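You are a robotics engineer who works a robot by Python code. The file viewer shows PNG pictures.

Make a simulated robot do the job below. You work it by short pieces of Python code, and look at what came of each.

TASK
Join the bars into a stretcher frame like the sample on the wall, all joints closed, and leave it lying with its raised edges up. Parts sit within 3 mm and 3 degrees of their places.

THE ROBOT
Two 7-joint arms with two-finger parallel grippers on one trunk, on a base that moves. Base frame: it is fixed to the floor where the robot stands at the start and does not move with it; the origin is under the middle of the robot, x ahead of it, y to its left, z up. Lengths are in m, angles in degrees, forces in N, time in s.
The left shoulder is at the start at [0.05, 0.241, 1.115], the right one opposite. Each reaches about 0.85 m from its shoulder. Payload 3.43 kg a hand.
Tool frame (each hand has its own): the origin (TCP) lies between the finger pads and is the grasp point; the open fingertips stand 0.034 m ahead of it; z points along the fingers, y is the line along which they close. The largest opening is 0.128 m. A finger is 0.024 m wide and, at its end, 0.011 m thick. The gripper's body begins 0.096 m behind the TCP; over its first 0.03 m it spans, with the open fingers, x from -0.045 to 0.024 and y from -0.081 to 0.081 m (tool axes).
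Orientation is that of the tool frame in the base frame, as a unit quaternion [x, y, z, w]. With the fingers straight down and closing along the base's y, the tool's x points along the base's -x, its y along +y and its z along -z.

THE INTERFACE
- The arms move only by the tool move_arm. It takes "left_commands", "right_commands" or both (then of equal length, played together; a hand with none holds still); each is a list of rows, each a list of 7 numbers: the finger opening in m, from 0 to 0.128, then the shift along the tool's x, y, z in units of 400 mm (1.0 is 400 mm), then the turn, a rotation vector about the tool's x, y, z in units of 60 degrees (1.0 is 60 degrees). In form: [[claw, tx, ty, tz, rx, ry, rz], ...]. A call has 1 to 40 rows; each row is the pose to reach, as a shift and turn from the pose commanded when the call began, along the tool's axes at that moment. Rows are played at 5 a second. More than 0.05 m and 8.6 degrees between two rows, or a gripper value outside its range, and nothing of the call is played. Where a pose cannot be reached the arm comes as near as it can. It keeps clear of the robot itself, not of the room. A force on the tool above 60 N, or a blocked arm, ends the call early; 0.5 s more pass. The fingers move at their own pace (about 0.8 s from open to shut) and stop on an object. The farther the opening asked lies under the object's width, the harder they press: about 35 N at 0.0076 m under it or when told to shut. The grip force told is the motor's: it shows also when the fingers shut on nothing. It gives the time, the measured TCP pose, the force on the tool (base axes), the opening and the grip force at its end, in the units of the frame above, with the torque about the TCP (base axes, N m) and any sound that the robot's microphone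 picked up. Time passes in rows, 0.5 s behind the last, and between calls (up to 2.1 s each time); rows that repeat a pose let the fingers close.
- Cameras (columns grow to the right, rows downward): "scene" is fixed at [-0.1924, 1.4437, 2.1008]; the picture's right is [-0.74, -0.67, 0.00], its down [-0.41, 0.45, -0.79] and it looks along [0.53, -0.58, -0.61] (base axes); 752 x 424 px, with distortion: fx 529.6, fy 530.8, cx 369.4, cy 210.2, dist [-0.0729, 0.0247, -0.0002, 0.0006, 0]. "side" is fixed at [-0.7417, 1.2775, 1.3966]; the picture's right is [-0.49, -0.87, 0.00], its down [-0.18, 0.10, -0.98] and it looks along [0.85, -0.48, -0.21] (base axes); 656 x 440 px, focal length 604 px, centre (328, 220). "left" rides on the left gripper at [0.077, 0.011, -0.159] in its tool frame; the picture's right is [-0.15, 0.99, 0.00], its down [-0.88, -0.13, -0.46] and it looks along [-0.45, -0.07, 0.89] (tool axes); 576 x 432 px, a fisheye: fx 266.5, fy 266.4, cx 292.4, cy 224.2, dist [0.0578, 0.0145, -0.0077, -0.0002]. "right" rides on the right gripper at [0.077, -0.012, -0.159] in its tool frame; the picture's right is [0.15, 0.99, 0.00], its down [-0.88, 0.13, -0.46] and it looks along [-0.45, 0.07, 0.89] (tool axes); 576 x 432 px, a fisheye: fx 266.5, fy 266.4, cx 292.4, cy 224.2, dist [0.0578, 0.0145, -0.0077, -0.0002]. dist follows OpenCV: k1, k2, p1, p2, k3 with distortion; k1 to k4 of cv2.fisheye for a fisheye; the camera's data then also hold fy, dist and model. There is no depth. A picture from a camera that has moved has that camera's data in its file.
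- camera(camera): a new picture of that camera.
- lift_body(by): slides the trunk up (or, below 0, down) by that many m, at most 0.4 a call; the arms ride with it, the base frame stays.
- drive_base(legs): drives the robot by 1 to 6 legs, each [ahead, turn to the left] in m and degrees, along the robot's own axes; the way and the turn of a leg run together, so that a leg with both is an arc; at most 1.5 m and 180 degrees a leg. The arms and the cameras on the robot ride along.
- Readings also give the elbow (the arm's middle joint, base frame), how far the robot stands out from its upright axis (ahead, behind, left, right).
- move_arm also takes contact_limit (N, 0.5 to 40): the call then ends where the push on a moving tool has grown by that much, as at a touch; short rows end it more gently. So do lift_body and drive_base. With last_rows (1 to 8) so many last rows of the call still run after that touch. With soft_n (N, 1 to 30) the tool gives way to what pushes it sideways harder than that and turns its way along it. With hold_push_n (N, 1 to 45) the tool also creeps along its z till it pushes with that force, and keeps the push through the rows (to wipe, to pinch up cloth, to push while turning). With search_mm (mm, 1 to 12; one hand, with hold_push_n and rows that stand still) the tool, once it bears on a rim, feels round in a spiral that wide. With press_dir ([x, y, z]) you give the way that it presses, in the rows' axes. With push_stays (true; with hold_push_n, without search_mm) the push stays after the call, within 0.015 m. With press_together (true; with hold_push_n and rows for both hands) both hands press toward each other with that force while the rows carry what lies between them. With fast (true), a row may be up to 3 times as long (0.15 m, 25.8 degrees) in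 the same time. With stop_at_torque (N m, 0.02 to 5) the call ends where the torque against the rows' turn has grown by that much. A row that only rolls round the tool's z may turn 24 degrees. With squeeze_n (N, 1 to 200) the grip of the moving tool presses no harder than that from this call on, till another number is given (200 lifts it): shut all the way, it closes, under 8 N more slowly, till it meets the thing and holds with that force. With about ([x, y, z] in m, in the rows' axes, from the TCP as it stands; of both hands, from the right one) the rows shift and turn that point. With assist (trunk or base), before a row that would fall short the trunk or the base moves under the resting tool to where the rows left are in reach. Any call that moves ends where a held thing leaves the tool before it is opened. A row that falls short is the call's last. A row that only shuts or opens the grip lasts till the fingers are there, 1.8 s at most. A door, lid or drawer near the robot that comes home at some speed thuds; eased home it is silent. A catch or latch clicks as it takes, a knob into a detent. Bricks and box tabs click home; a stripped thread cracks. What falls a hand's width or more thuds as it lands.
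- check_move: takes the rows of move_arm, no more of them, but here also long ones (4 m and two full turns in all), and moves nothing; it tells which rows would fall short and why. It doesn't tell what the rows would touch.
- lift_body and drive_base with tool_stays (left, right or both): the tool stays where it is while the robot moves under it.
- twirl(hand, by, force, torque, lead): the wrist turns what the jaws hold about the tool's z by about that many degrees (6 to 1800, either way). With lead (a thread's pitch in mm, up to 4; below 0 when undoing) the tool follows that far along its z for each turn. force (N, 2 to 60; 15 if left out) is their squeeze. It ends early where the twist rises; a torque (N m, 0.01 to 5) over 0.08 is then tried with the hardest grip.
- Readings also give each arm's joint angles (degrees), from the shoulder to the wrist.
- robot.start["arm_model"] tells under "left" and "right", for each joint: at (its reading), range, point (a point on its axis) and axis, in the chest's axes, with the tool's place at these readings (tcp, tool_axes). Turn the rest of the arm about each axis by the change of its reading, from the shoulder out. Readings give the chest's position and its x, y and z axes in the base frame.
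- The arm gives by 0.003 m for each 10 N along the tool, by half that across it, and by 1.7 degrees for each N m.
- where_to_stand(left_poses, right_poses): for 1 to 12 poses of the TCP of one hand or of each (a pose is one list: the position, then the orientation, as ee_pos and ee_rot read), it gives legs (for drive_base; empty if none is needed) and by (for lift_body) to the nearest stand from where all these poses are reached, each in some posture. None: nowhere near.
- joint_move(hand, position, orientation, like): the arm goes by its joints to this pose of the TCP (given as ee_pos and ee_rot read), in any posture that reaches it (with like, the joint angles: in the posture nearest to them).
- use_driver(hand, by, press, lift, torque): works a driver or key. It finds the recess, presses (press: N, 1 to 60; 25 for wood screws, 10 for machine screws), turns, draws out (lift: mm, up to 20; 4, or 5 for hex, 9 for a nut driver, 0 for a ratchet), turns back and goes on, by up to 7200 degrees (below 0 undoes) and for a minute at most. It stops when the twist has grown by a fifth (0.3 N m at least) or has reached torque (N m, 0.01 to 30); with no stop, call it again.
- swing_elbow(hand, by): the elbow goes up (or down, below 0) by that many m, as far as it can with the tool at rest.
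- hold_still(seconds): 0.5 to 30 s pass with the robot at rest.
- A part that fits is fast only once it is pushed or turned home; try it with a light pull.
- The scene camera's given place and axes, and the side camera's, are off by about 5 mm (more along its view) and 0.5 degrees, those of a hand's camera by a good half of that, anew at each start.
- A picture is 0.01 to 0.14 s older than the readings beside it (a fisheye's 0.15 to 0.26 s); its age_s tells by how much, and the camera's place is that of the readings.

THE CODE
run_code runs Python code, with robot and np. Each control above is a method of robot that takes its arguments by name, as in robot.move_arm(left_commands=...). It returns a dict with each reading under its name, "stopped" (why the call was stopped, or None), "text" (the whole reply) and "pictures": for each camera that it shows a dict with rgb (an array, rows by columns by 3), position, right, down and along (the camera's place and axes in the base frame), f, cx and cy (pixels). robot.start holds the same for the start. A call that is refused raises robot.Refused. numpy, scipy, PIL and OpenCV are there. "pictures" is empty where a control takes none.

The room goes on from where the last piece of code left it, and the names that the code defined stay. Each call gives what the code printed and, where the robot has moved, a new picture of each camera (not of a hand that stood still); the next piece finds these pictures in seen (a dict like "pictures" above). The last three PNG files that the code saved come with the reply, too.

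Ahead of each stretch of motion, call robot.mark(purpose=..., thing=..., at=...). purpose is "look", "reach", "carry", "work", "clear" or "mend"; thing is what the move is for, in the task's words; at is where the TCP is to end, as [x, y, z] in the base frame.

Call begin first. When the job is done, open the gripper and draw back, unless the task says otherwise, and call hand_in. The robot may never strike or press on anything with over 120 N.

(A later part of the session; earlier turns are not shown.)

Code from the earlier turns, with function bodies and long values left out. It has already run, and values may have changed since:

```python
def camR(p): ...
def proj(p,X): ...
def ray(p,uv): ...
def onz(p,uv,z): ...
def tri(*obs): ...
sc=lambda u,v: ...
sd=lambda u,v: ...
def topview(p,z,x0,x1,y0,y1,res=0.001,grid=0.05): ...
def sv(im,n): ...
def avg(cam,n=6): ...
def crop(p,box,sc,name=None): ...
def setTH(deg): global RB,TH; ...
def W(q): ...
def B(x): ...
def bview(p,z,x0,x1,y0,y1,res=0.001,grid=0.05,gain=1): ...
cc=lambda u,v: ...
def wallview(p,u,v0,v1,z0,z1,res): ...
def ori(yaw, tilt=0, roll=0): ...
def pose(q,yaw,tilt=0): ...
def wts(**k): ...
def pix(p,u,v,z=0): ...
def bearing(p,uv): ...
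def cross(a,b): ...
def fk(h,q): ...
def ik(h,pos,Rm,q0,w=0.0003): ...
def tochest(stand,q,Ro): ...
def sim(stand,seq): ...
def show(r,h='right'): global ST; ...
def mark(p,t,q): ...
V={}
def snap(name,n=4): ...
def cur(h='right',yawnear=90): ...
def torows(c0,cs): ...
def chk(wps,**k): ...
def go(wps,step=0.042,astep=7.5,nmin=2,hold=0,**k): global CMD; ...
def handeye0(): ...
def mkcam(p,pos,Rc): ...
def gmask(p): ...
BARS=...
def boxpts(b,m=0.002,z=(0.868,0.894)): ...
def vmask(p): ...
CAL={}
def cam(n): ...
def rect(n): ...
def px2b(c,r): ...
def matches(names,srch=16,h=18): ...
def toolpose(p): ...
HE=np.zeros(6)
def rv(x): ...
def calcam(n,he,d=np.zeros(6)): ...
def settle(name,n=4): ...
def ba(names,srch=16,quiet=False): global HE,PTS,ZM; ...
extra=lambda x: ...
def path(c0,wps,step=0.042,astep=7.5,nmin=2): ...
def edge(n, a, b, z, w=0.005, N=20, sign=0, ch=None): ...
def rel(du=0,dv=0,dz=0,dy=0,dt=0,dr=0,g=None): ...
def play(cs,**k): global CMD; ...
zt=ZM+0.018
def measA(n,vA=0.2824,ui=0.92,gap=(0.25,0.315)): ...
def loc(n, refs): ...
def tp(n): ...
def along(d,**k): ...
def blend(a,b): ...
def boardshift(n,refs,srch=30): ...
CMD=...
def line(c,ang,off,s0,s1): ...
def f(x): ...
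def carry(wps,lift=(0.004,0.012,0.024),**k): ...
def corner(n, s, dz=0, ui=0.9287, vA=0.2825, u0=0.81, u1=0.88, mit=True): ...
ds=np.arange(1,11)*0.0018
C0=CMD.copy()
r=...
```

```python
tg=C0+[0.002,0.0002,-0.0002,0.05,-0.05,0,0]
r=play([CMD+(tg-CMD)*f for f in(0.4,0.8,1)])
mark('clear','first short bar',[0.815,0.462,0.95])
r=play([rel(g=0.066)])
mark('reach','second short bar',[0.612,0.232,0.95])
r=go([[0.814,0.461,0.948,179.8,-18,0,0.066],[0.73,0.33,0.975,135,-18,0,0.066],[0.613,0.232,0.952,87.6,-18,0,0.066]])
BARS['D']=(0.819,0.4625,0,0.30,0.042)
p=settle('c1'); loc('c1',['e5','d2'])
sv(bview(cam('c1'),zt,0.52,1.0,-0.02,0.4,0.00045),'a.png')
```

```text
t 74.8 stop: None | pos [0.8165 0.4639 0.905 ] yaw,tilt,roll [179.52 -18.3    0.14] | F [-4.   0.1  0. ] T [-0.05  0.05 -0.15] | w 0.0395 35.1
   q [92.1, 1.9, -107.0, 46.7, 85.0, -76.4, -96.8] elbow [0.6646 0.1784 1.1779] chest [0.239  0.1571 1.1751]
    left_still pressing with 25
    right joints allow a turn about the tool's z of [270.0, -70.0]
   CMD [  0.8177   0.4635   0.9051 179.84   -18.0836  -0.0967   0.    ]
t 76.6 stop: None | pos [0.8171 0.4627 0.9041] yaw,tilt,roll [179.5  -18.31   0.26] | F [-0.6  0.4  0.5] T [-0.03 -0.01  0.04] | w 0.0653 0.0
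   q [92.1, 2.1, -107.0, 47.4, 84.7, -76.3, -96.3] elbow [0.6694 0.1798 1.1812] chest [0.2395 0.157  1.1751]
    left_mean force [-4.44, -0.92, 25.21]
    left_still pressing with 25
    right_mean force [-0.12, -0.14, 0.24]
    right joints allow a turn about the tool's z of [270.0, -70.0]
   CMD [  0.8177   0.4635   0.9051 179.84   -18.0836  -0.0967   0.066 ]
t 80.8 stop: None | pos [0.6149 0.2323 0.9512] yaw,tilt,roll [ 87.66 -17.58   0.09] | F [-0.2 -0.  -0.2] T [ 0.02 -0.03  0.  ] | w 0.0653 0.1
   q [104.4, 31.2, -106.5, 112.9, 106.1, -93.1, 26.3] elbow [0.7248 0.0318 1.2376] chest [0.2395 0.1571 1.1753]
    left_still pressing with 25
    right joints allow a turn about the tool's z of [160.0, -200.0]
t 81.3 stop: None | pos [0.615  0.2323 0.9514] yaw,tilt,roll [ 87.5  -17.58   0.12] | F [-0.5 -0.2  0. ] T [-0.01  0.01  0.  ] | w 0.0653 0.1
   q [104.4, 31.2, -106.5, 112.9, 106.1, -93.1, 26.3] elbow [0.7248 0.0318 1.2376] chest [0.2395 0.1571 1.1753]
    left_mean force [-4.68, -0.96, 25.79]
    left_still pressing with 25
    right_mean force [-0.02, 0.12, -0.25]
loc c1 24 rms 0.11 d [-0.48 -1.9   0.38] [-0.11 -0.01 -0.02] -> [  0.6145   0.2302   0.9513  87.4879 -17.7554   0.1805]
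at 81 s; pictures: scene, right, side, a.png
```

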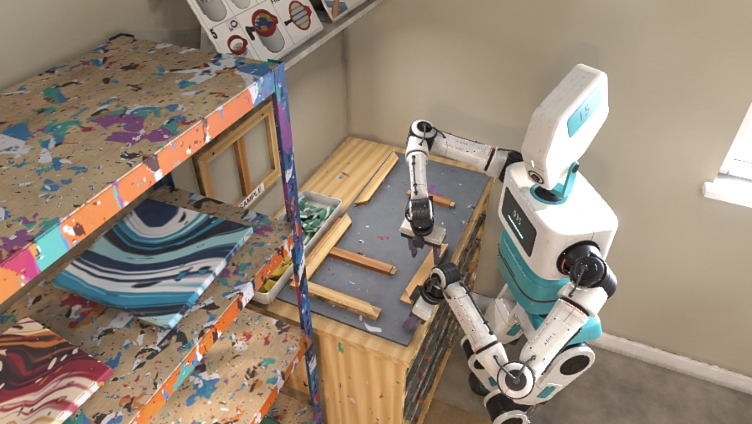

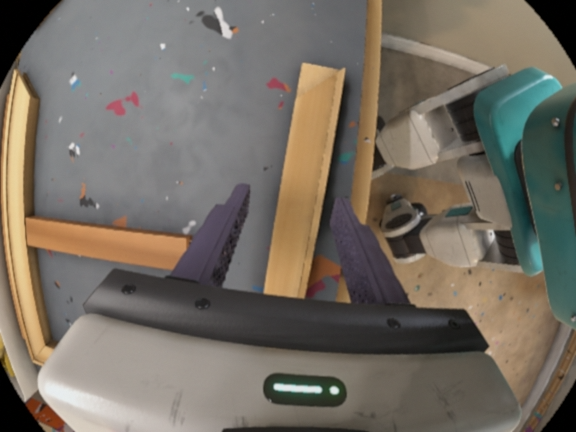

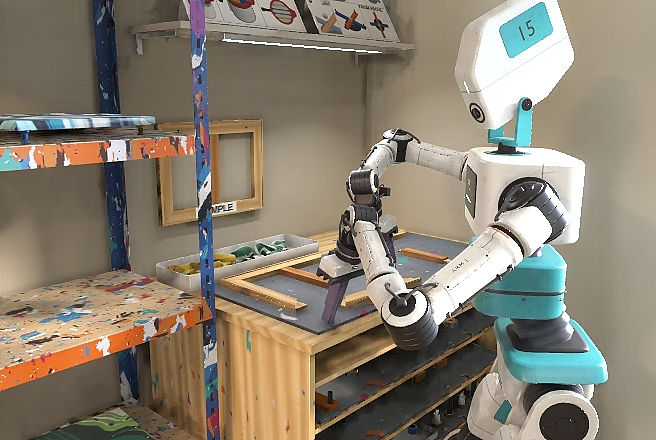

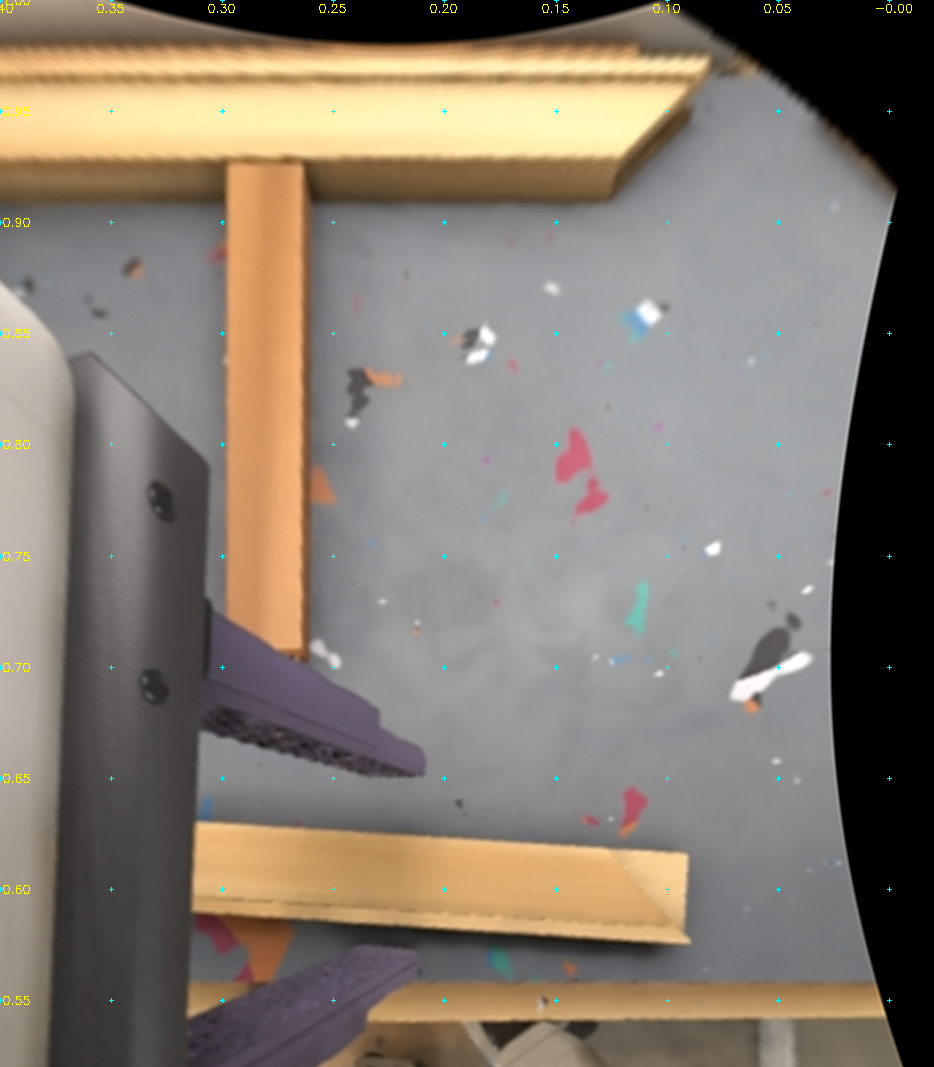

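```python
c=(0.6035,0.21)
ei=edge('c1',*line(c,86.4,-0.02,-0.07,0.08),zt,sign=1); eo=edge('c1',*line(c,86.4,0.02,-0.07,0.08),zt+0.0035,sign=-1); print(eo,ei,np.linalg.norm(eo[:2]-ei[:2]))
et=edge('c1',(0.59,0.089),(0.61,0.088),zt-0.006,w=0.006,sign=1); print(et)
aC=(eo[2]+ei[2])/2; d_=np.array([np.cos(np.radians(aC)),np.sin(np.radians(aC))]); n_=np.array([-d_[1],d_[0]])
cC=(eo[:2]+ei[:2])/2; tipC=cC+d_*((et[:2]-cC)@d_); g2=tipC+0.154*d_; print(g2,aC)
off=CMD[:6]-tp('c1')
tg=np.r_[np.array([g2[0],g2[1],0.9072,aC,-18.0,0])+off*0.7,0.060]
r=go([tg+[0.001,-0.002,0.02,0,0,0,0.004],tg],step=0.022); p=settle('c2'); loc('c2',['c1'])
ei=edge('c2',*line(g2,aC,-0.02,-0.10,-0.04),zt,sign=1); eo=edge('c2',*line(g2,aC,0.02,-0.10,-0.04),zt+0.0035,sign=-1); print(eo,ei)
so=((eo[:2]+ei[:2])/2-tp('c2')[:2])@n_; print('side offset',so)
```

```text
[ 0.584   0.2162 86.236   0.0808] [ 0.6242  0.2137 86.2821  0.0693] 0.040239490176760456
[ 0.6     0.0886 -3.5205  0.0895]
[0.6059 0.2425] 86.25903759291603
t 82.6 stop: None | pos [0.6072 0.2446 0.9072] yaw,tilt,roll [ 86.09 -18.14   0.18] | F [0.2 0.2 0.4] T [-0.01  0.04 -0.03] | w 0.0602 0.1
   q [99.2, 27.5, -108.8, 110.1, 101.9, -89.6, 28.9] elbow [0.7224 0.0534 1.2145] chest [0.2395 0.1571 1.1753]
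    left_still pressing with 25
    right joints allow a turn about the tool's z of [160.0, -200.0]
t 83.1 stop: None | pos [0.6072 0.2445 0.9074] yaw,tilt,roll [ 86.26 -18.14   0.16] | F [0.2 0.2 0.6] T [-0.    0.02  0.  ] | w 0.0602 0.0
   q [99.3, 27.5, -108.8, 110.2, 101.9, -89.6, 28.9] elbow [0.7259 0.0501 1.2144] chest [0.2395 0.1571 1.1753]
    left_mean force [-4.46, -1.04, 25.46]
    left_still pressing with 25
    right_mean force [-0.08, 0.29, -0.16]
loc c2 34 rms 0.1 d [-0.5  -1.82  1.32] [-0.1  -0.02 -0.11] -> [  0.6071   0.2423   0.9083  86.0944 -18.2642   0.2876]
[ 0.5812  0.174  86.2622  0.0465] [ 0.6213  0.1714 86.27    0.0842]
side offset 0.0012247140197461834
at 83 s; pictures: scene, right, side
```

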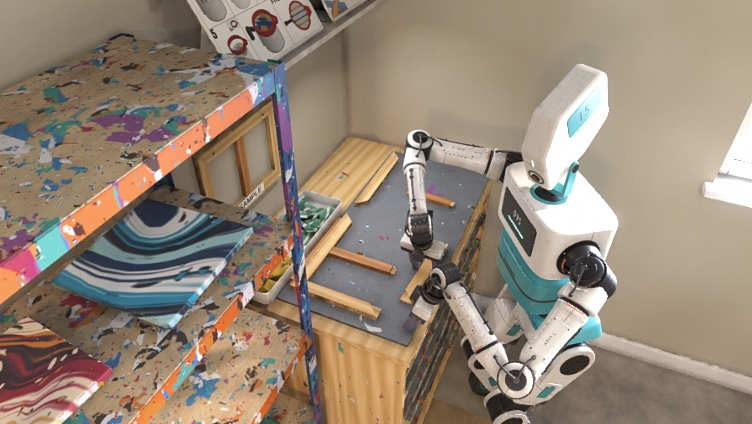

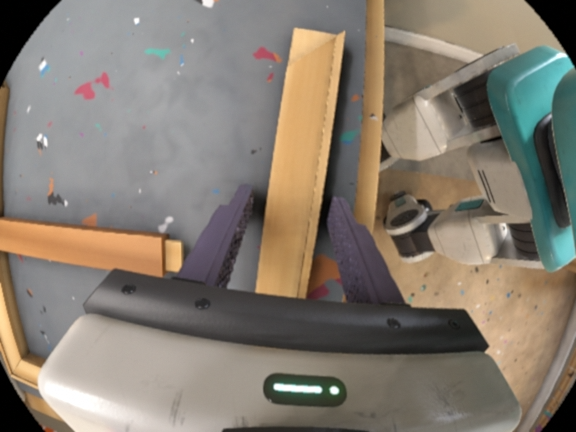

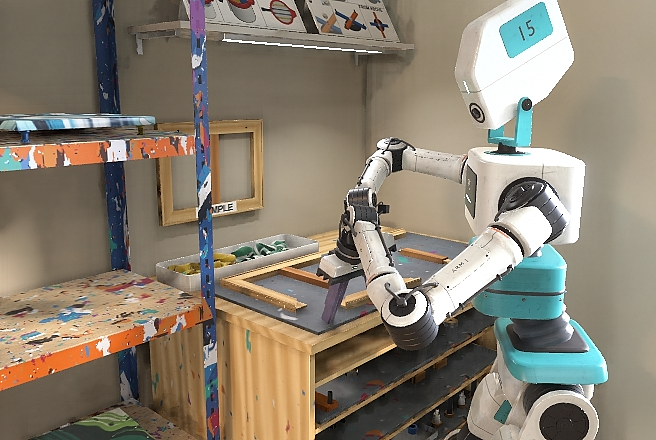

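```python
r=play([rel(-0.001,0,-0.0018,0.1,g=0.052),rel(-0.001,0,-0.0018,0.1,g=0.0)])
p=settle('gC'); loc('gC',['c1','c2'])
mark('carry','second short bar',[0.770,0.102,0.911])
r=carry([rel(0.008,-0.008,0.042,2),[0.70,0.155,0.958,135,-18,0.1,0],[0.766,0.103,0.945,177,-18,0.1,0],[0.7705,0.1015,0.912,180.0,-18,0.1,0]])
BARS['C']=(0.772,0.102,0,0.31,0.046)
p=settle('c3'); loc('c3',['e5','e10'])
sv(bview(cam('c3'),zt,0.78,1.0,0.0,0.36,0.0003),'a.png')
sv(np.hstack([crop(V['gC'],(275,0,365,100),7),crop(V['c3'],(275,0,365,100),7)]),'b.png')
```

```text
t 84.4 stop: None | pos [0.6065 0.2441 0.9051] yaw,tilt,roll [ 86.26 -18.14   0.16] | F [0.1 1.3 0.1] T [-0.09  0.03  0.  ] | w 0.0394 35.1
   q [99.7, 27.1, -109.7, 110.2, 102.2, -88.8, 29.0] elbow [0.7236 0.0551 1.2154] chest [0.2395 0.1571 1.1754]
    left_still pressing with 25
    right joints allow a turn about the tool's z of [160.0, -200.0]
   CMD [  0.6039   0.2438   0.9059  86.4375 -18.1712  -0.1264   0.    ]
t 84.9 stop: None | pos [0.6065 0.2439 0.9051] yaw,tilt,roll [ 86.26 -18.14   0.16] | F [0.2 1.  0.3] T [-0.02  0.04  0.  ] | w 0.0394 35.3
   q [99.7, 27.1, -109.7, 110.2, 102.2, -88.8, 29.0] elbow [0.7236 0.0551 1.2154] chest [0.2395 0.1571 1.1754]
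    left_mean force [-4.94, -0.75, 25.4]
    left_still pressing with 25
    right_mean force [-0.23, 0.59, 0.41]
loc gC 36 rms 0.08 d [-0.33 -1.    0.92] [-0.15 -0.08 -0.09] -> [  0.6056   0.2424   0.9062  86.0951 -18.3406   0.2779]
t 89.2 stop: None | pos [0.7731 0.101  0.9107] yaw,tilt,roll [179.96 -18.47   0.4 ] | F [-0.4 -0.1 -1.5] T [-0.03  0.03  0.02] | w 0.0394 35.0
   q [105.4, 75.2, -115.5, 128.4, 67.8, -78.9, -88.1] elbow [ 0.6703 -0.1964  1.1936] chest [0.2386 0.1559 1.1737]
    left_still pressing with 25
    right joints allow a turn about the tool's z of [260.0, -80.0]
   CMD [  0.7705   0.1015   0.912  180.     -18.       0.1      0.    ]
t 89.7 stop: None | pos [0.7729 0.101  0.911 ] yaw,tilt,roll [179.96 -18.47   0.4 ] | F [ 0.1  0.5 -1.1] T [-0.03 -0.01  0.01] | w 0.0394 34.2
   q [105.4, 75.2, -115.5, 128.4, 67.9, -79.0, -88.0] elbow [ 0.6703 -0.1964  1.1936] chest [0.2386 0.156  1.1737]
    left_mean force [-4.44, -0.88, 25.48]
    left_still pressing with 25
    right_mean force [-0.2, -0.06, -1.03]
loc c3 18 rms 0.14 d [ 0.04 -0.55  1.43] [ 0.16 -0.07 -0.03] -> [  0.7725   0.1003   0.9123 179.7525 -18.4802   0.6124]
at 90 s; pictures: scene, right, side, a.png, b.png
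```

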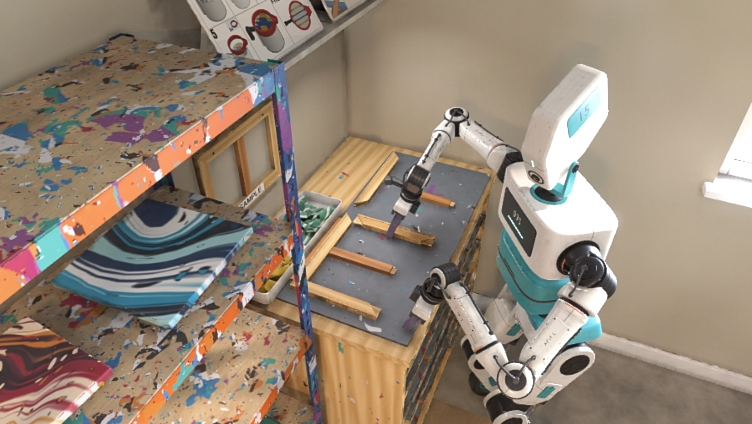

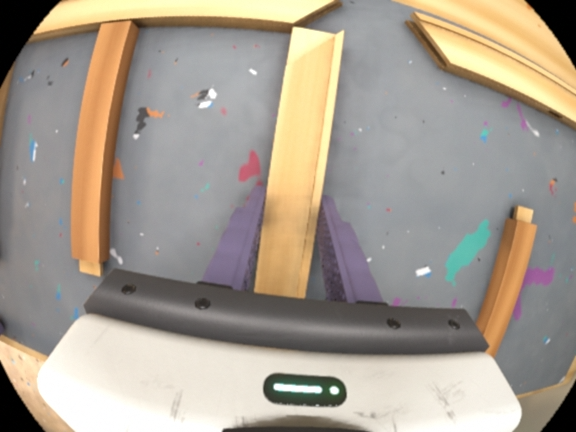

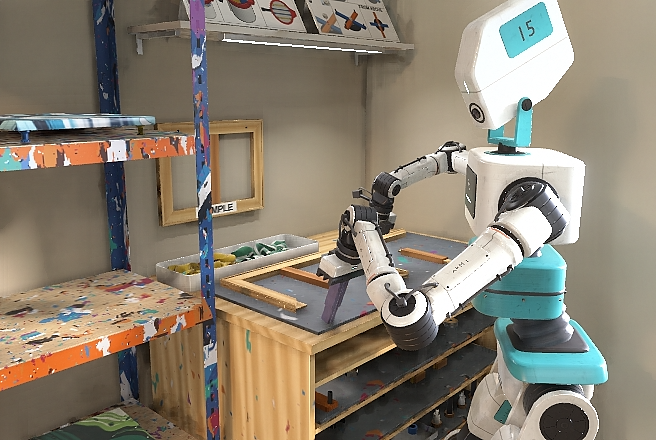

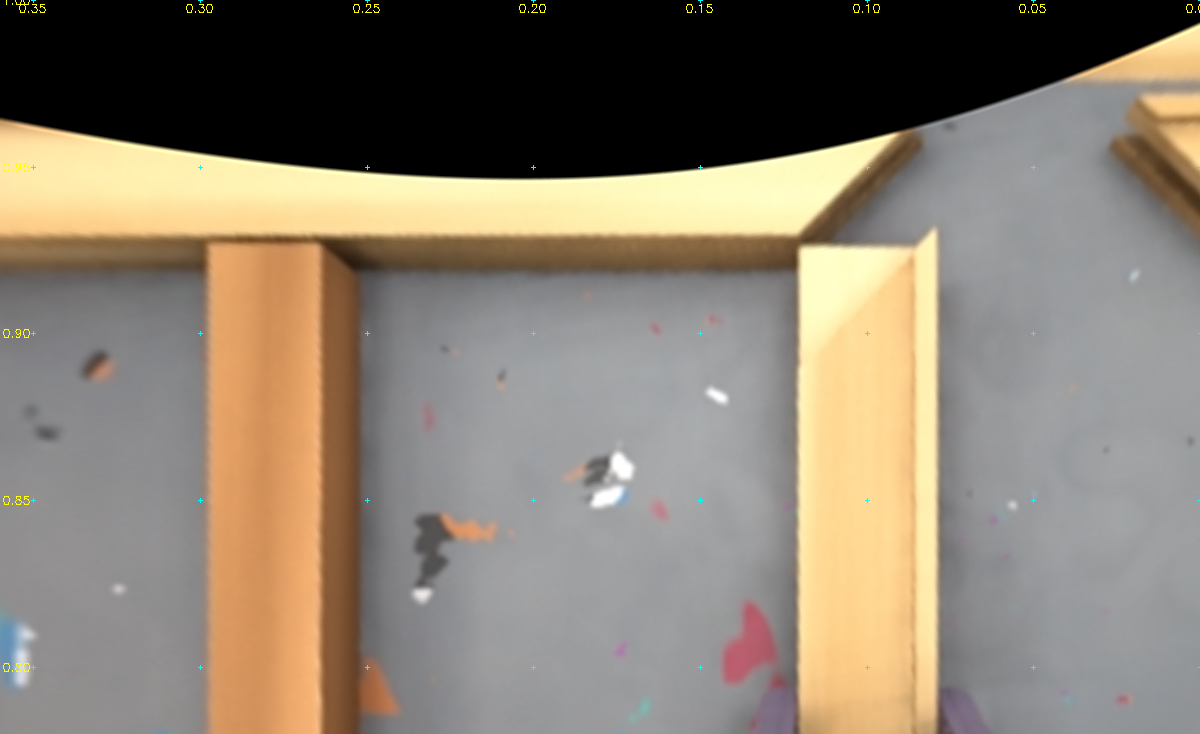

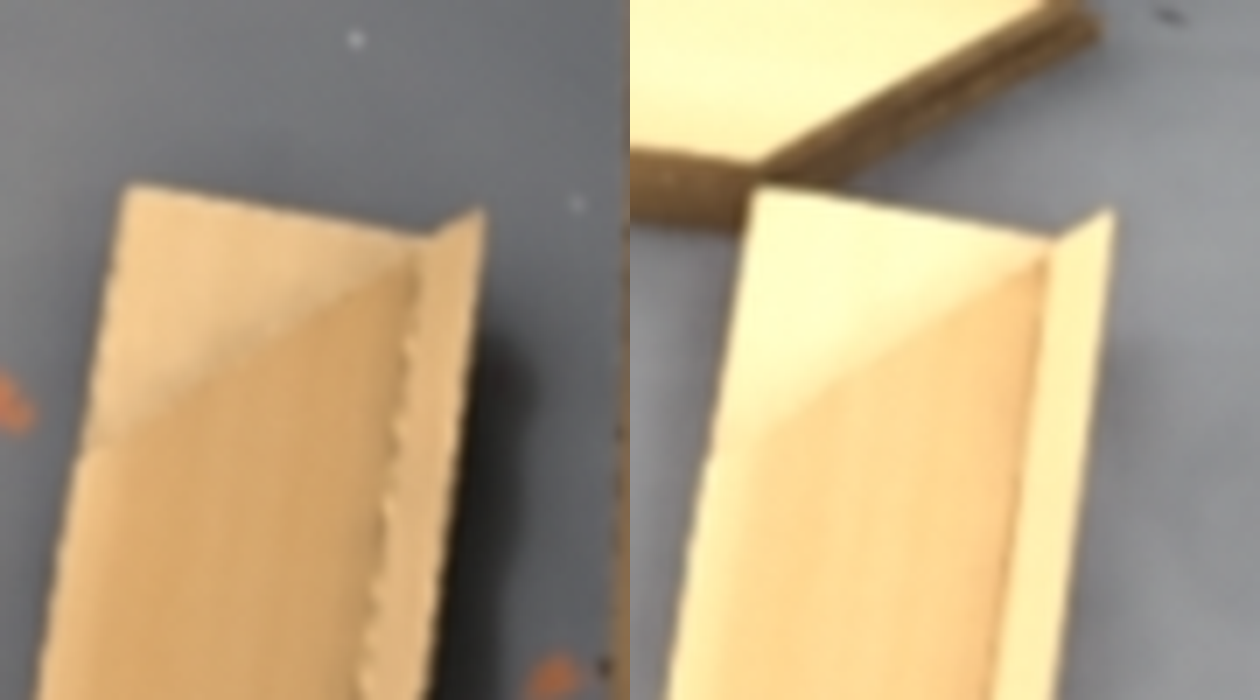

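```python
ang,cv_,an,ei=corner('c3',-1,0.006,vA=0.2808)
t=tp('c3'); vin_tcp=ei[1]+np.radians(an)*(t[0]-ei[0]); dv=cv_-0.0002-np.radians(ang)*(0.9287-t[0])-vin_tcp; print(dv,ang-an)
r=go([rel(0.0,dv,-0.0060,ang-an,0.15,-0.3)],step=0.006); p=settle('c4'); loc('c4',['c3','e10']); corner('c4',-1,vA=0.2808)
sv(np.hstack([crop(V['c3'],(265,0,365,100),7),crop(V['c4'],(265,0,365,100),7)]),'b.png')
```

```text
A ang 0.06 corner (0.9296,0.1207) | bar ang 0.14 0.03 inner at corner 0.1205 outer-40 0.1205
6.822320619397082e-05 -0.022110304346104254
t 90.8 stop: None | pos [0.7717 0.102  0.9059] yaw,tilt,roll [-179.99  -18.16   -0.03] | F [-0.4  0.2 -0.8] T [ 0.04 -0.03  0.05] | w 0.0394 35.3
   q [104.5, 74.4, -115.9, 128.0, 67.2, -78.6, -87.5] elbow [ 0.6742 -0.1886  1.1912] chest [0.2386 0.156  1.1737]
    left_still pressing with 25
    right joints allow a turn about the tool's z of [260.0, -80.0]
t 91.3 stop: None | pos [0.7717 0.1019 0.9058] yaw,tilt,roll [-179.99  -18.16   -0.03] | F [-0.2 -0.7 -0.9] T [-0.03 -0.06  0.03] | w 0.0394 35.3
   q [104.5, 74.5, -115.9, 128.0, 67.1, -78.6, -87.5] elbow [ 0.6727 -0.192   1.1928] chest [0.2386 0.156  1.1737]
    left_mean force [-4.16, -0.77, 25.32]
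    left_still pressing with 25
    right_mean force [-0.03, 0.05, -0.23]
loc c4 67 rms 0.35 d [ 0.51 -0.99  0.46] [ 0.09 -0.21 -0.02] -> [  0.7723   0.1008   0.9061 179.948  -18.3952   0.0393]
A ang 0.08 corner (0.9296,0.1206) | bar ang 0.16 0.05 inner at corner 0.1207 outer-40 0.1208
at 91 s; pictures: scene, right, side, b.png
```

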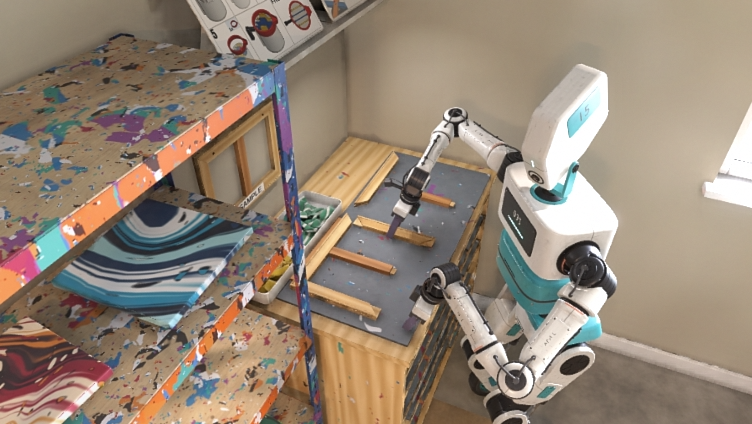

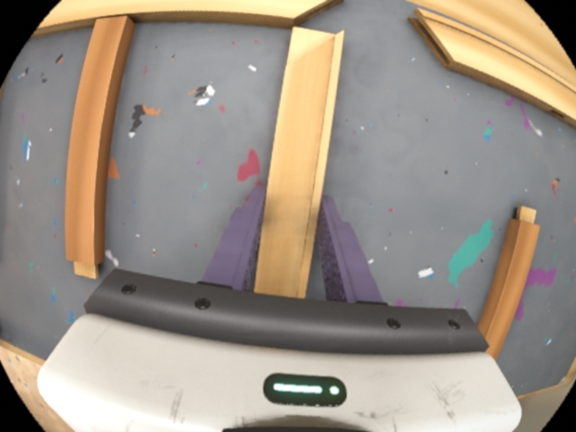

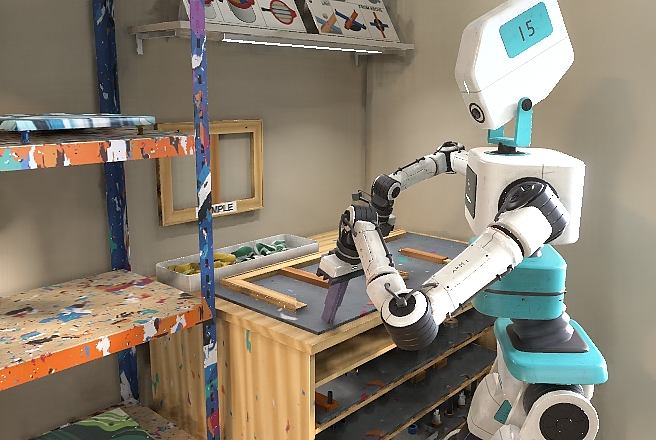

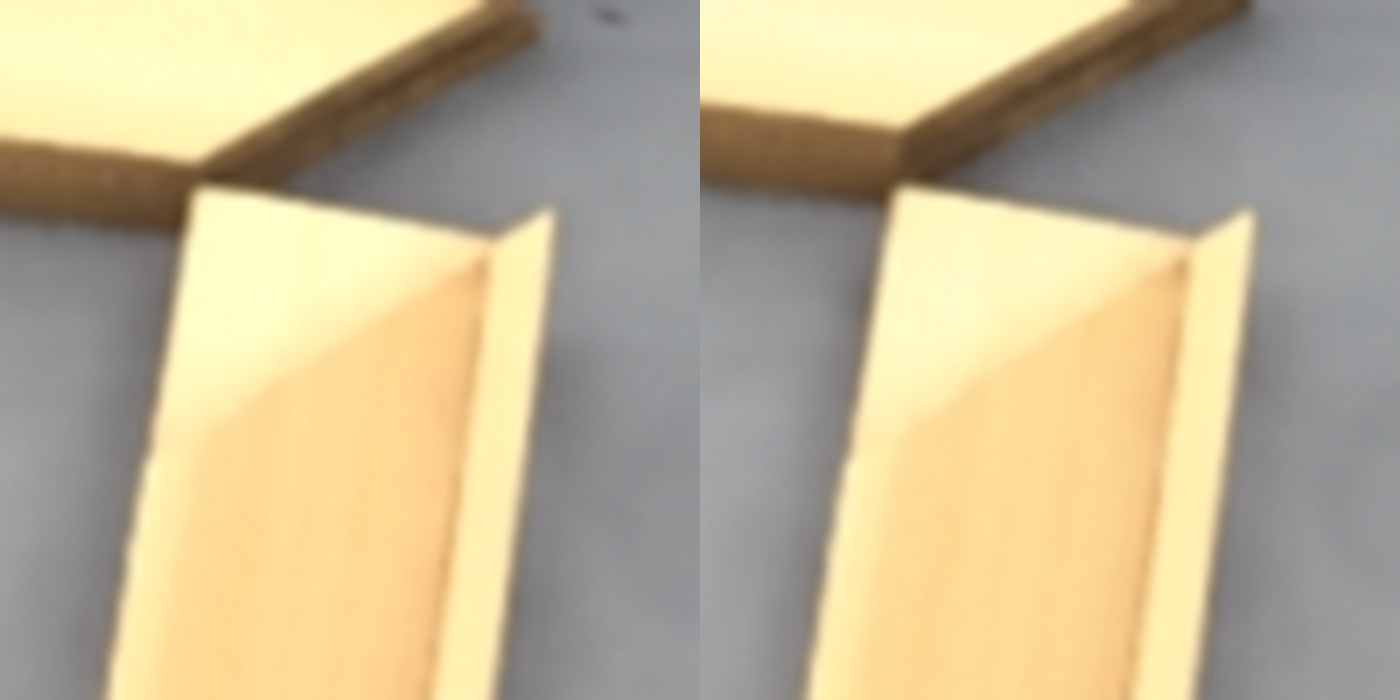

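```python
mark('work','second short bar',[0.815,0.1008,0.906])
ds=[0.002,0.004,0.007,0.011,0.015,0.019,0.023,0.027,0.031,0.035,0.038,0.040]
r=play([along(d,dz=0.0002,dv=-0.0003*min(1,d/0.004)) for d in ds],contact_limit=10)
p=settle('c5'); loc('c5',['c3','e10']); corner('c5',-1,u0=0.85,u1=0.915,mit=False,vA=0.2807)
sv(bview(cam('c5'),zt,0.86,1.0,0.03,0.53,0.00037),'a.png')
```

```text
t 94.0 stop: None | pos [0.8115 0.1017 0.9051] yaw,tilt,roll [-179.97  -18.14   -0.15] | F [ 0.3  0.9 -0.6] T [-0.03  0.01  0.03] | w 0.0394 35.2
   q [107.1, 72.8, -118.3, 119.8, 69.9, -75.3, -93.9] elbow [ 0.6788 -0.184   1.1944] chest [0.2389 0.1563 1.1725]
    left_still pressing with 25
    right joints allow a turn about the tool's z of [270.0, -80.0]
   CMD [  0.8105   0.1014   0.9062 179.9779 -17.85    -0.2      0.    ]
t 94.5 stop: None | pos [0.8113 0.1017 0.9051] yaw,tilt,roll [-179.97  -18.14   -0.15] | F [ 0.7  0.1 -0.7] T [ 0.03 -0.14 -0.01] | w 0.0394 35.3
   q [107.1, 72.8, -118.3, 119.9, 69.9, -75.4, -93.9] elbow [ 0.6788 -0.184   1.1944] chest [0.2389 0.1563 1.1725]
    left_mean force [-4.29, -0.41, 25.44]
    left_still pressing with 25
    right_mean force [0.03, 0.25, -0.1]
loc c5 53 rms 0.28 d [-0.02 -0.78  1.05] [ 0.1  -0.15 -0.06] -> [  0.8121   0.1009   0.9062 179.932  -18.3463   0.0209]
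A ang 0.06 corner (0.9296,0.1207) | bar ang 0.11 -0.01 inner at corner 0.1207 outer-40 0.1207
at 95 s; pictures: scene, right, side, a.png
```

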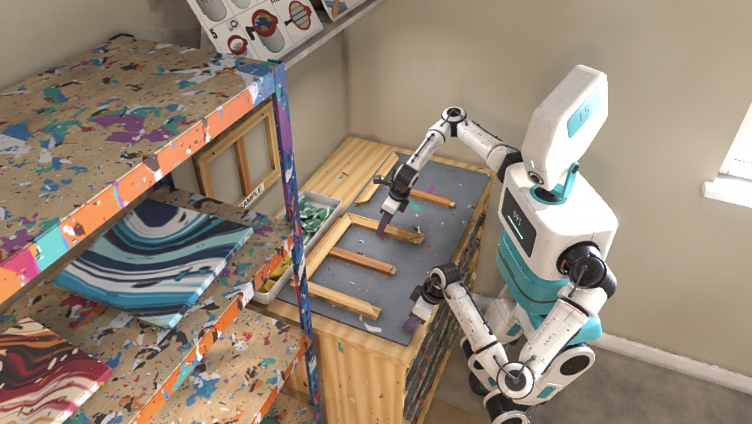

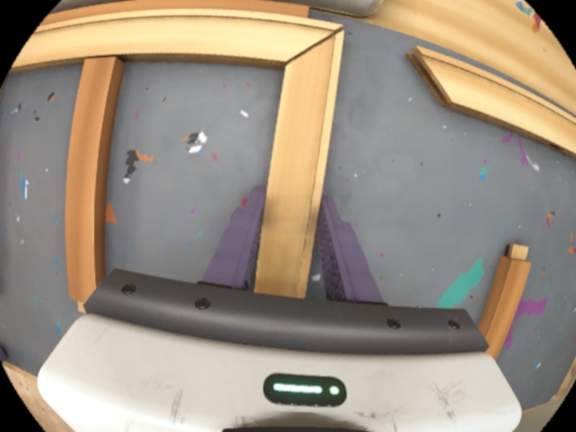

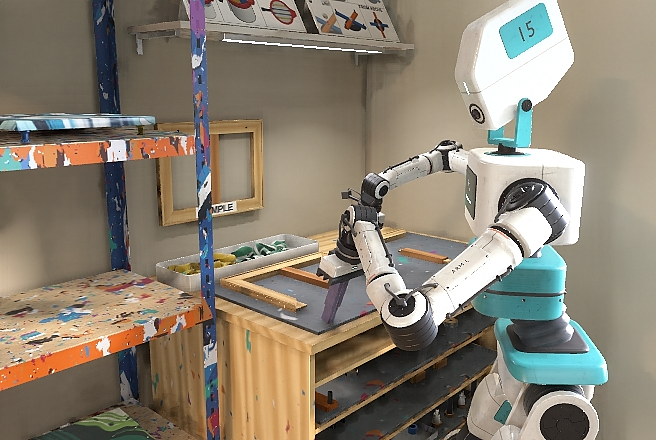

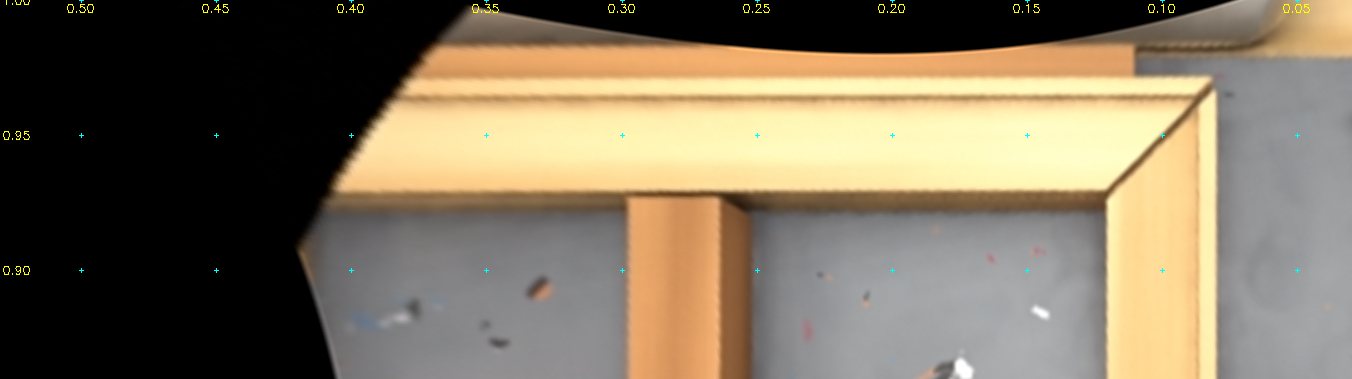

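```python
C0=CMD.copy()
r=play([along(0.0075*f,dt=-0.2*f*f) for f in np.arange(1,6)/5],contact_limit=12)
p=settle('c6'); loc('c6',['c3','e10']); corner('c6',-1,u0=0.85,u1=0.915,mit=False,vA=0.2807)
sv(bview(cam('c6'),zt,0.86,1.0,0.03,0.36,0.00025),'a.png')
```

```text
t 95.8 stop: None | pos [0.8166 0.0999 0.9067] yaw,tilt,roll [179.93 -18.13  -0.25] | F [-5.9  0.4  0.5] T [0.   0.01 0.03] | w 0.0394 34.8
   q [107.0, 72.7, -118.1, 118.7, 70.4, -75.2, -95.0] elbow [ 0.6788 -0.184   1.1944] chest [0.2385 0.157  1.1739]
    left_still pressing with 25
    right joints allow a turn about the tool's z of [270.0, -80.0]
   CMD [  0.818    0.1014   0.9062 179.9779 -18.05    -0.2      0.    ]
t 96.3 stop: None | pos [0.8166 0.0998 0.9067] yaw,tilt,roll [179.93 -18.13  -0.25] | F [-6.2 -1.2 -0.1] T [0.02 0.02 0.01] | w 0.0394 34.7
   q [107.0, 72.7, -118.1, 118.7, 70.4, -75.2, -95.1] elbow [ 0.6788 -0.184   1.1944] chest [0.2385 0.1569 1.1739]
    left_mean force [-3.31, -0.39, 24.64]
    left_still pressing with 25
    right_mean force [-5.91, -2.51, 0.35]
loc c6 53 rms 0.41 d [0.23 0.01 0.04] [ 0.14 -0.08  0.06] -> [  0.8165   0.0998   0.9066 180.0109 -18.1277  -0.0457]
A ang 0.08 corner (0.9296,0.1207) | bar ang 0.15 0.07 inner at corner 0.1197 outer-40 0.1196
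at 96 s; pictures: scene, right, side, a.png
```

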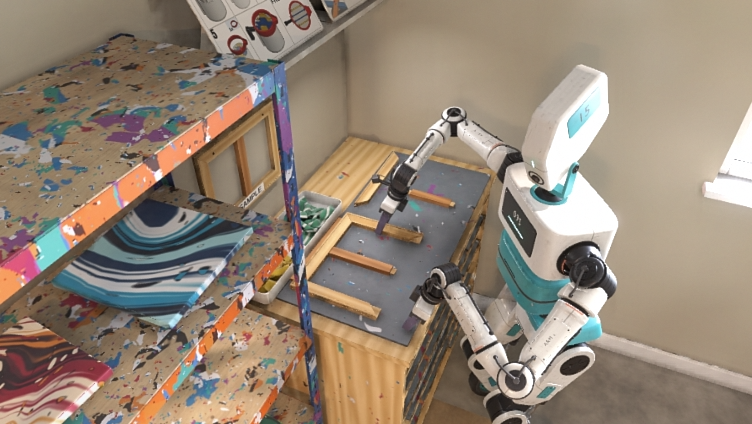

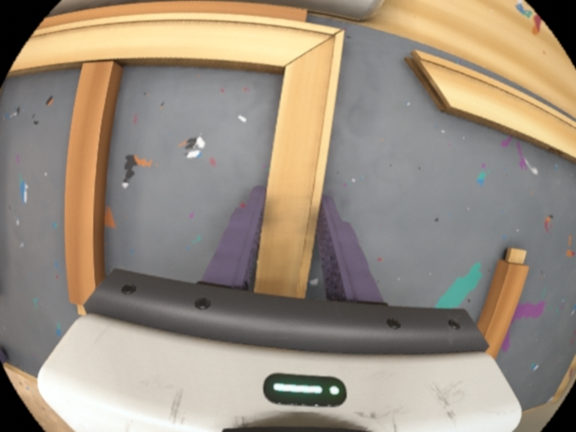

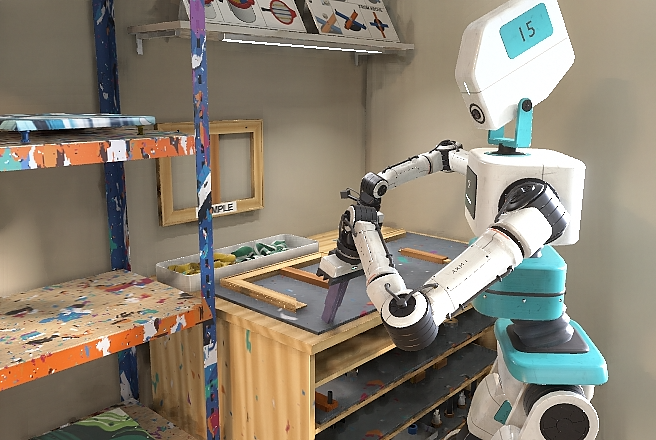

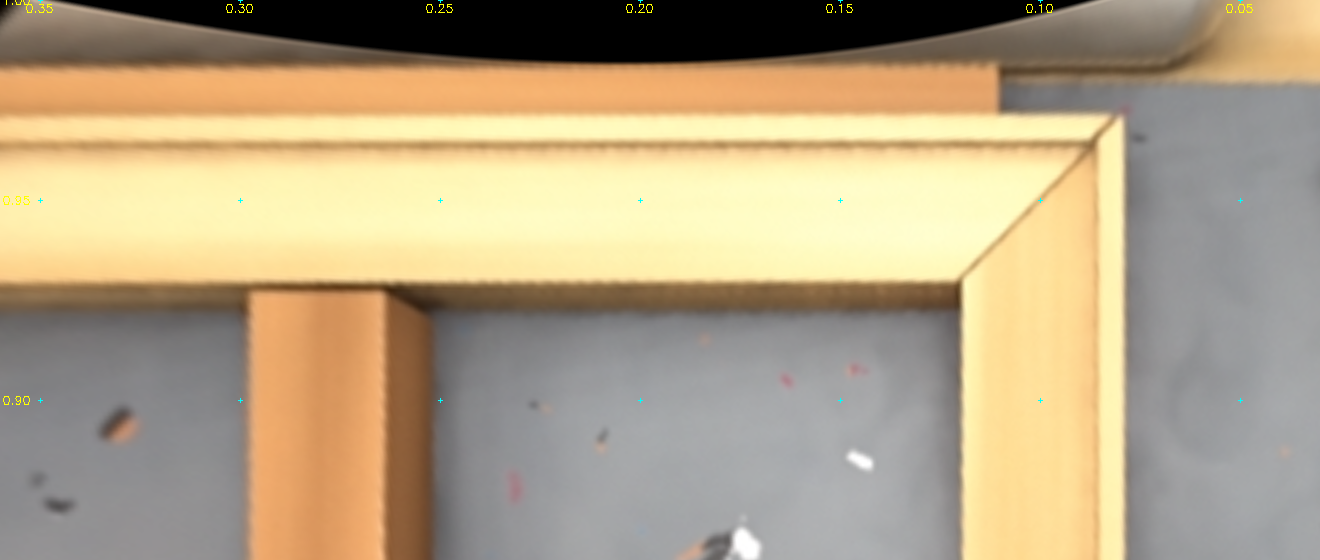

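```python
r=play([rel(-0.002,0.0005,0,0,0.1),rel(-0.0034,0.0008,0,0,0.15)])
mark('clear','second short bar',[0.815,0.1,0.95])
r=play([rel(g=0.066)])
p=snap('c7',3); CAL['c7']=calcam('c7',HE); loc('c7',['c3','e10']); corner('c7',-1,u0=0.85,u1=0.915,mit=False,vA=0.2807)
BARS['C']=(0.82,0.1005,0,0.30,0.042)
mark('reach','second long bar',[0.952,-0.149,0.955])
l=[rel(0,0,0.012),rel(0,0,0.03)]
cs=l+list(path(l[-1],[[0.822,0.09,0.958,168,-17,0,0.066],[0.86,-0.05,0.975,45,0,0,0.066],[0.951,-0.149,0.955,-89,-18,0,0.066]],step=0.035,astep=13))
print(len(cs))
r=play(cs,fast=True)
p=settle('b1'); loc('b1',['d1','c3'])
sv(bview(cam('b1'),zt,0.65,1.02,-0.28,0.15,0.0004),'a.png')
```

```text
t 97.2 stop: None | pos [0.816  0.1015 0.9058] yaw,tilt,roll [179.79 -18.03  -0.1 ] | F [-0.2 -0.9 -1.8] T [-0.03  0.07 -0.04] | w 0.0394 35.1
   q [106.9, 72.6, -118.0, 119.0, 70.3, -75.3, -94.6] elbow [ 0.6782 -0.1832  1.1927] chest [0.2381 0.1561 1.1733]
    left_still pressing with 25
    right joints allow a turn about the tool's z of [270.0, -80.0]
   CMD [  0.8146   0.1022   0.9062 179.9779 -17.9     -0.2      0.    ]
t 97.9 stop: None | pos [0.8148 0.1018 0.9061] yaw,tilt,roll [179.77 -18.16   0.  ] | F [-0.7  0.5 -0.1] T [-0.01  0.03 -0.01] | w 0.0656 0.1
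   q [106.9, 72.6, -118.0, 119.2, 70.1, -75.2, -94.4] elbow [ 0.6782 -0.1832  1.1927] chest [0.2378 0.1562 1.1733]
    left_mean force [-4.17, -0.62, 25.55]
    left_still pressing with 25
    right_mean force [0.03, 0.2, -0.54]
    right joints allow a turn about the tool's z of [270.0, -80.0]
   CMD [  0.8146   0.1022   0.9062 179.9779 -17.9     -0.2      0.066 ]
loc c7 51 rms 0.4 d [ 0.78 -0.58  0.59] [ 0.1  -0.14  0.07] -> [  0.8155   0.1017   0.9065 179.8663 -18.3427   0.1131]
A ang 0.02 corner (0.9294,0.1207) | bar ang 0.03 -0.06 inner at corner 0.1213 outer-40 0.1214
26
Traceback (most recent call last):
  File "code49", line 11, in <module>
    r=play(cs,fast=True)
  File "code16", line 13, in play
    if 'every row is in reach' not in t: raise RuntimeError(t)
                                         ^^^^^^^^^^^^^^^^^^^^^
RuntimeError: right hand would fall short: row 18, 19, 20, 21, 22, 23, 24, 25, 26 (row 18: joint 7 at its end (1 is at the shoulder); short by 0.005 m and 142.0 degrees; another posture of the arm reaches the last pose; with assist the robot looks for a place from which the rows are in reach)
at 98 s; pictures: scene, right, side
```

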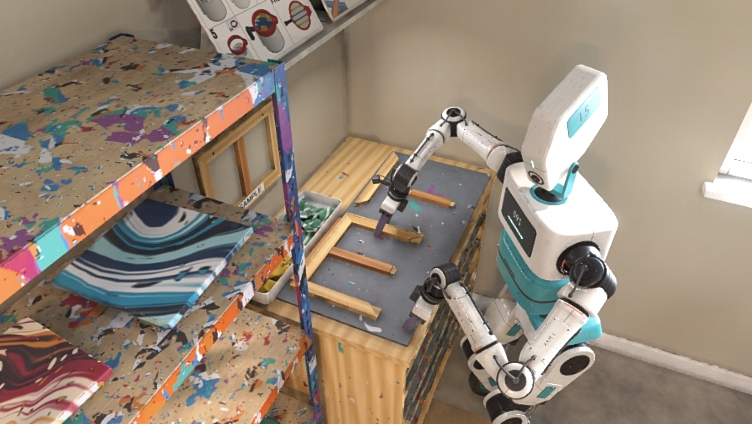

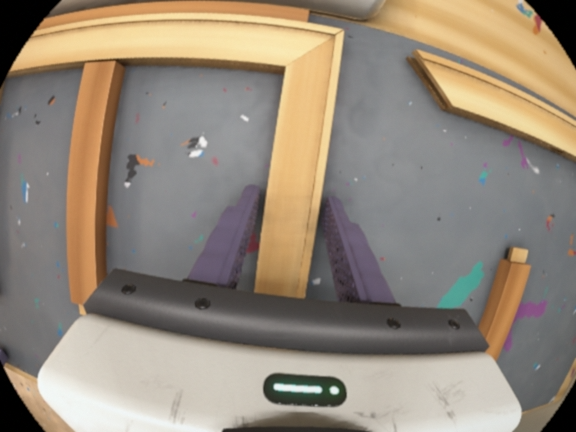

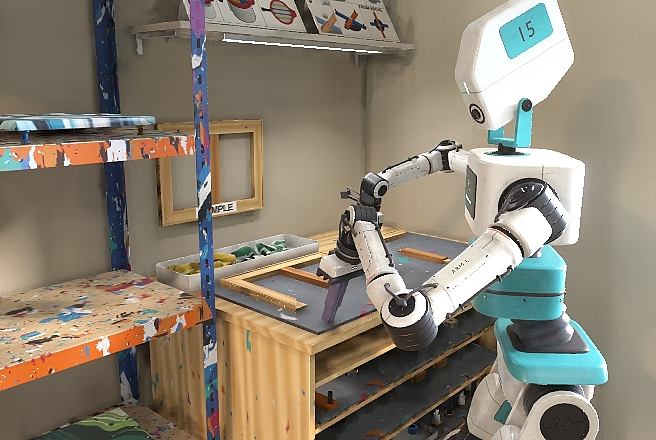

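```python
def torows(c0,cs):
    Rc=ori(*c0[3:6]); rows=[]; pv=np.zeros(3)
    for c in cs:
        v=np.degrees((Rc.inv()*ori(*c[3:6])).as_rotvec()); a=np.linalg.norm(v)
        if a>1:
            v2=v*(a-360)/a
            if np.linalg.norm(v2-pv)<np.linalg.norm(v-pv): v=v2
        pv=v
        rows.append([float(np.clip(c[6],0,0.128))]+[float(x) for x in np.r_[Rc.inv().apply(W(c[:3])-W(c0[:3]))/0.4,v/60]])
    return rows
mark('reach','second long bar',[0.952,-0.149,0.955])
r=play(cs,fast=True)
p=settle('b1'); loc('b1',['d1','c3'])
sv(bview(cam('b1'),zt,0.65,1.02,-0.28,0.15,0.0004),'a.png')
```

```text
t 103.4 stop: None | pos [ 0.9541 -0.1508  0.9546] yaw,tilt,roll [-89.02 -18.34  -0.3 ] | F [ 0.7 -0.   0.5] T [0.   0.01 0.01] | w 0.0656 0.0
   q [103.4, 80.4, -107.7, 47.4, 112.9, -87.7, 90.6] elbow [ 0.6516 -0.2139  1.1862] chest [0.239  0.1559 1.1752]
    left_still pressing with 25
    right joints allow a turn about the tool's z of [80.0, -260.0]
   CMD [  0.951  -0.149   0.955 -89.    -18.      0.      0.066]
t 103.9 stop: None | pos [ 0.9539 -0.1508  0.9547] yaw,tilt,roll [-88.74 -18.16  -0.48] | F [0.2 0.3 0.4] T [-0.04  0.01  0.02] | w 0.0656 0.0
   q [103.5, 80.5, -107.7, 47.6, 112.8, -87.7, 90.5] elbow [ 0.6516 -0.2139  1.1862] chest [0.239  0.156  1.1752]
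    left_mean force [-4.03, -0.91, 25.44]
    left_still pressing with 25
    right_mean force [0.06, 0.17, -0.18]
loc b1 28 rms 0.13 d [-1.74  0.19  0.44] [ 0.13  0.1  -0.14] -> [  0.9517  -0.1503   0.9549 -88.9497 -18.3995  -0.2934]
at 104 s; pictures: scene, right, side, a.png
```

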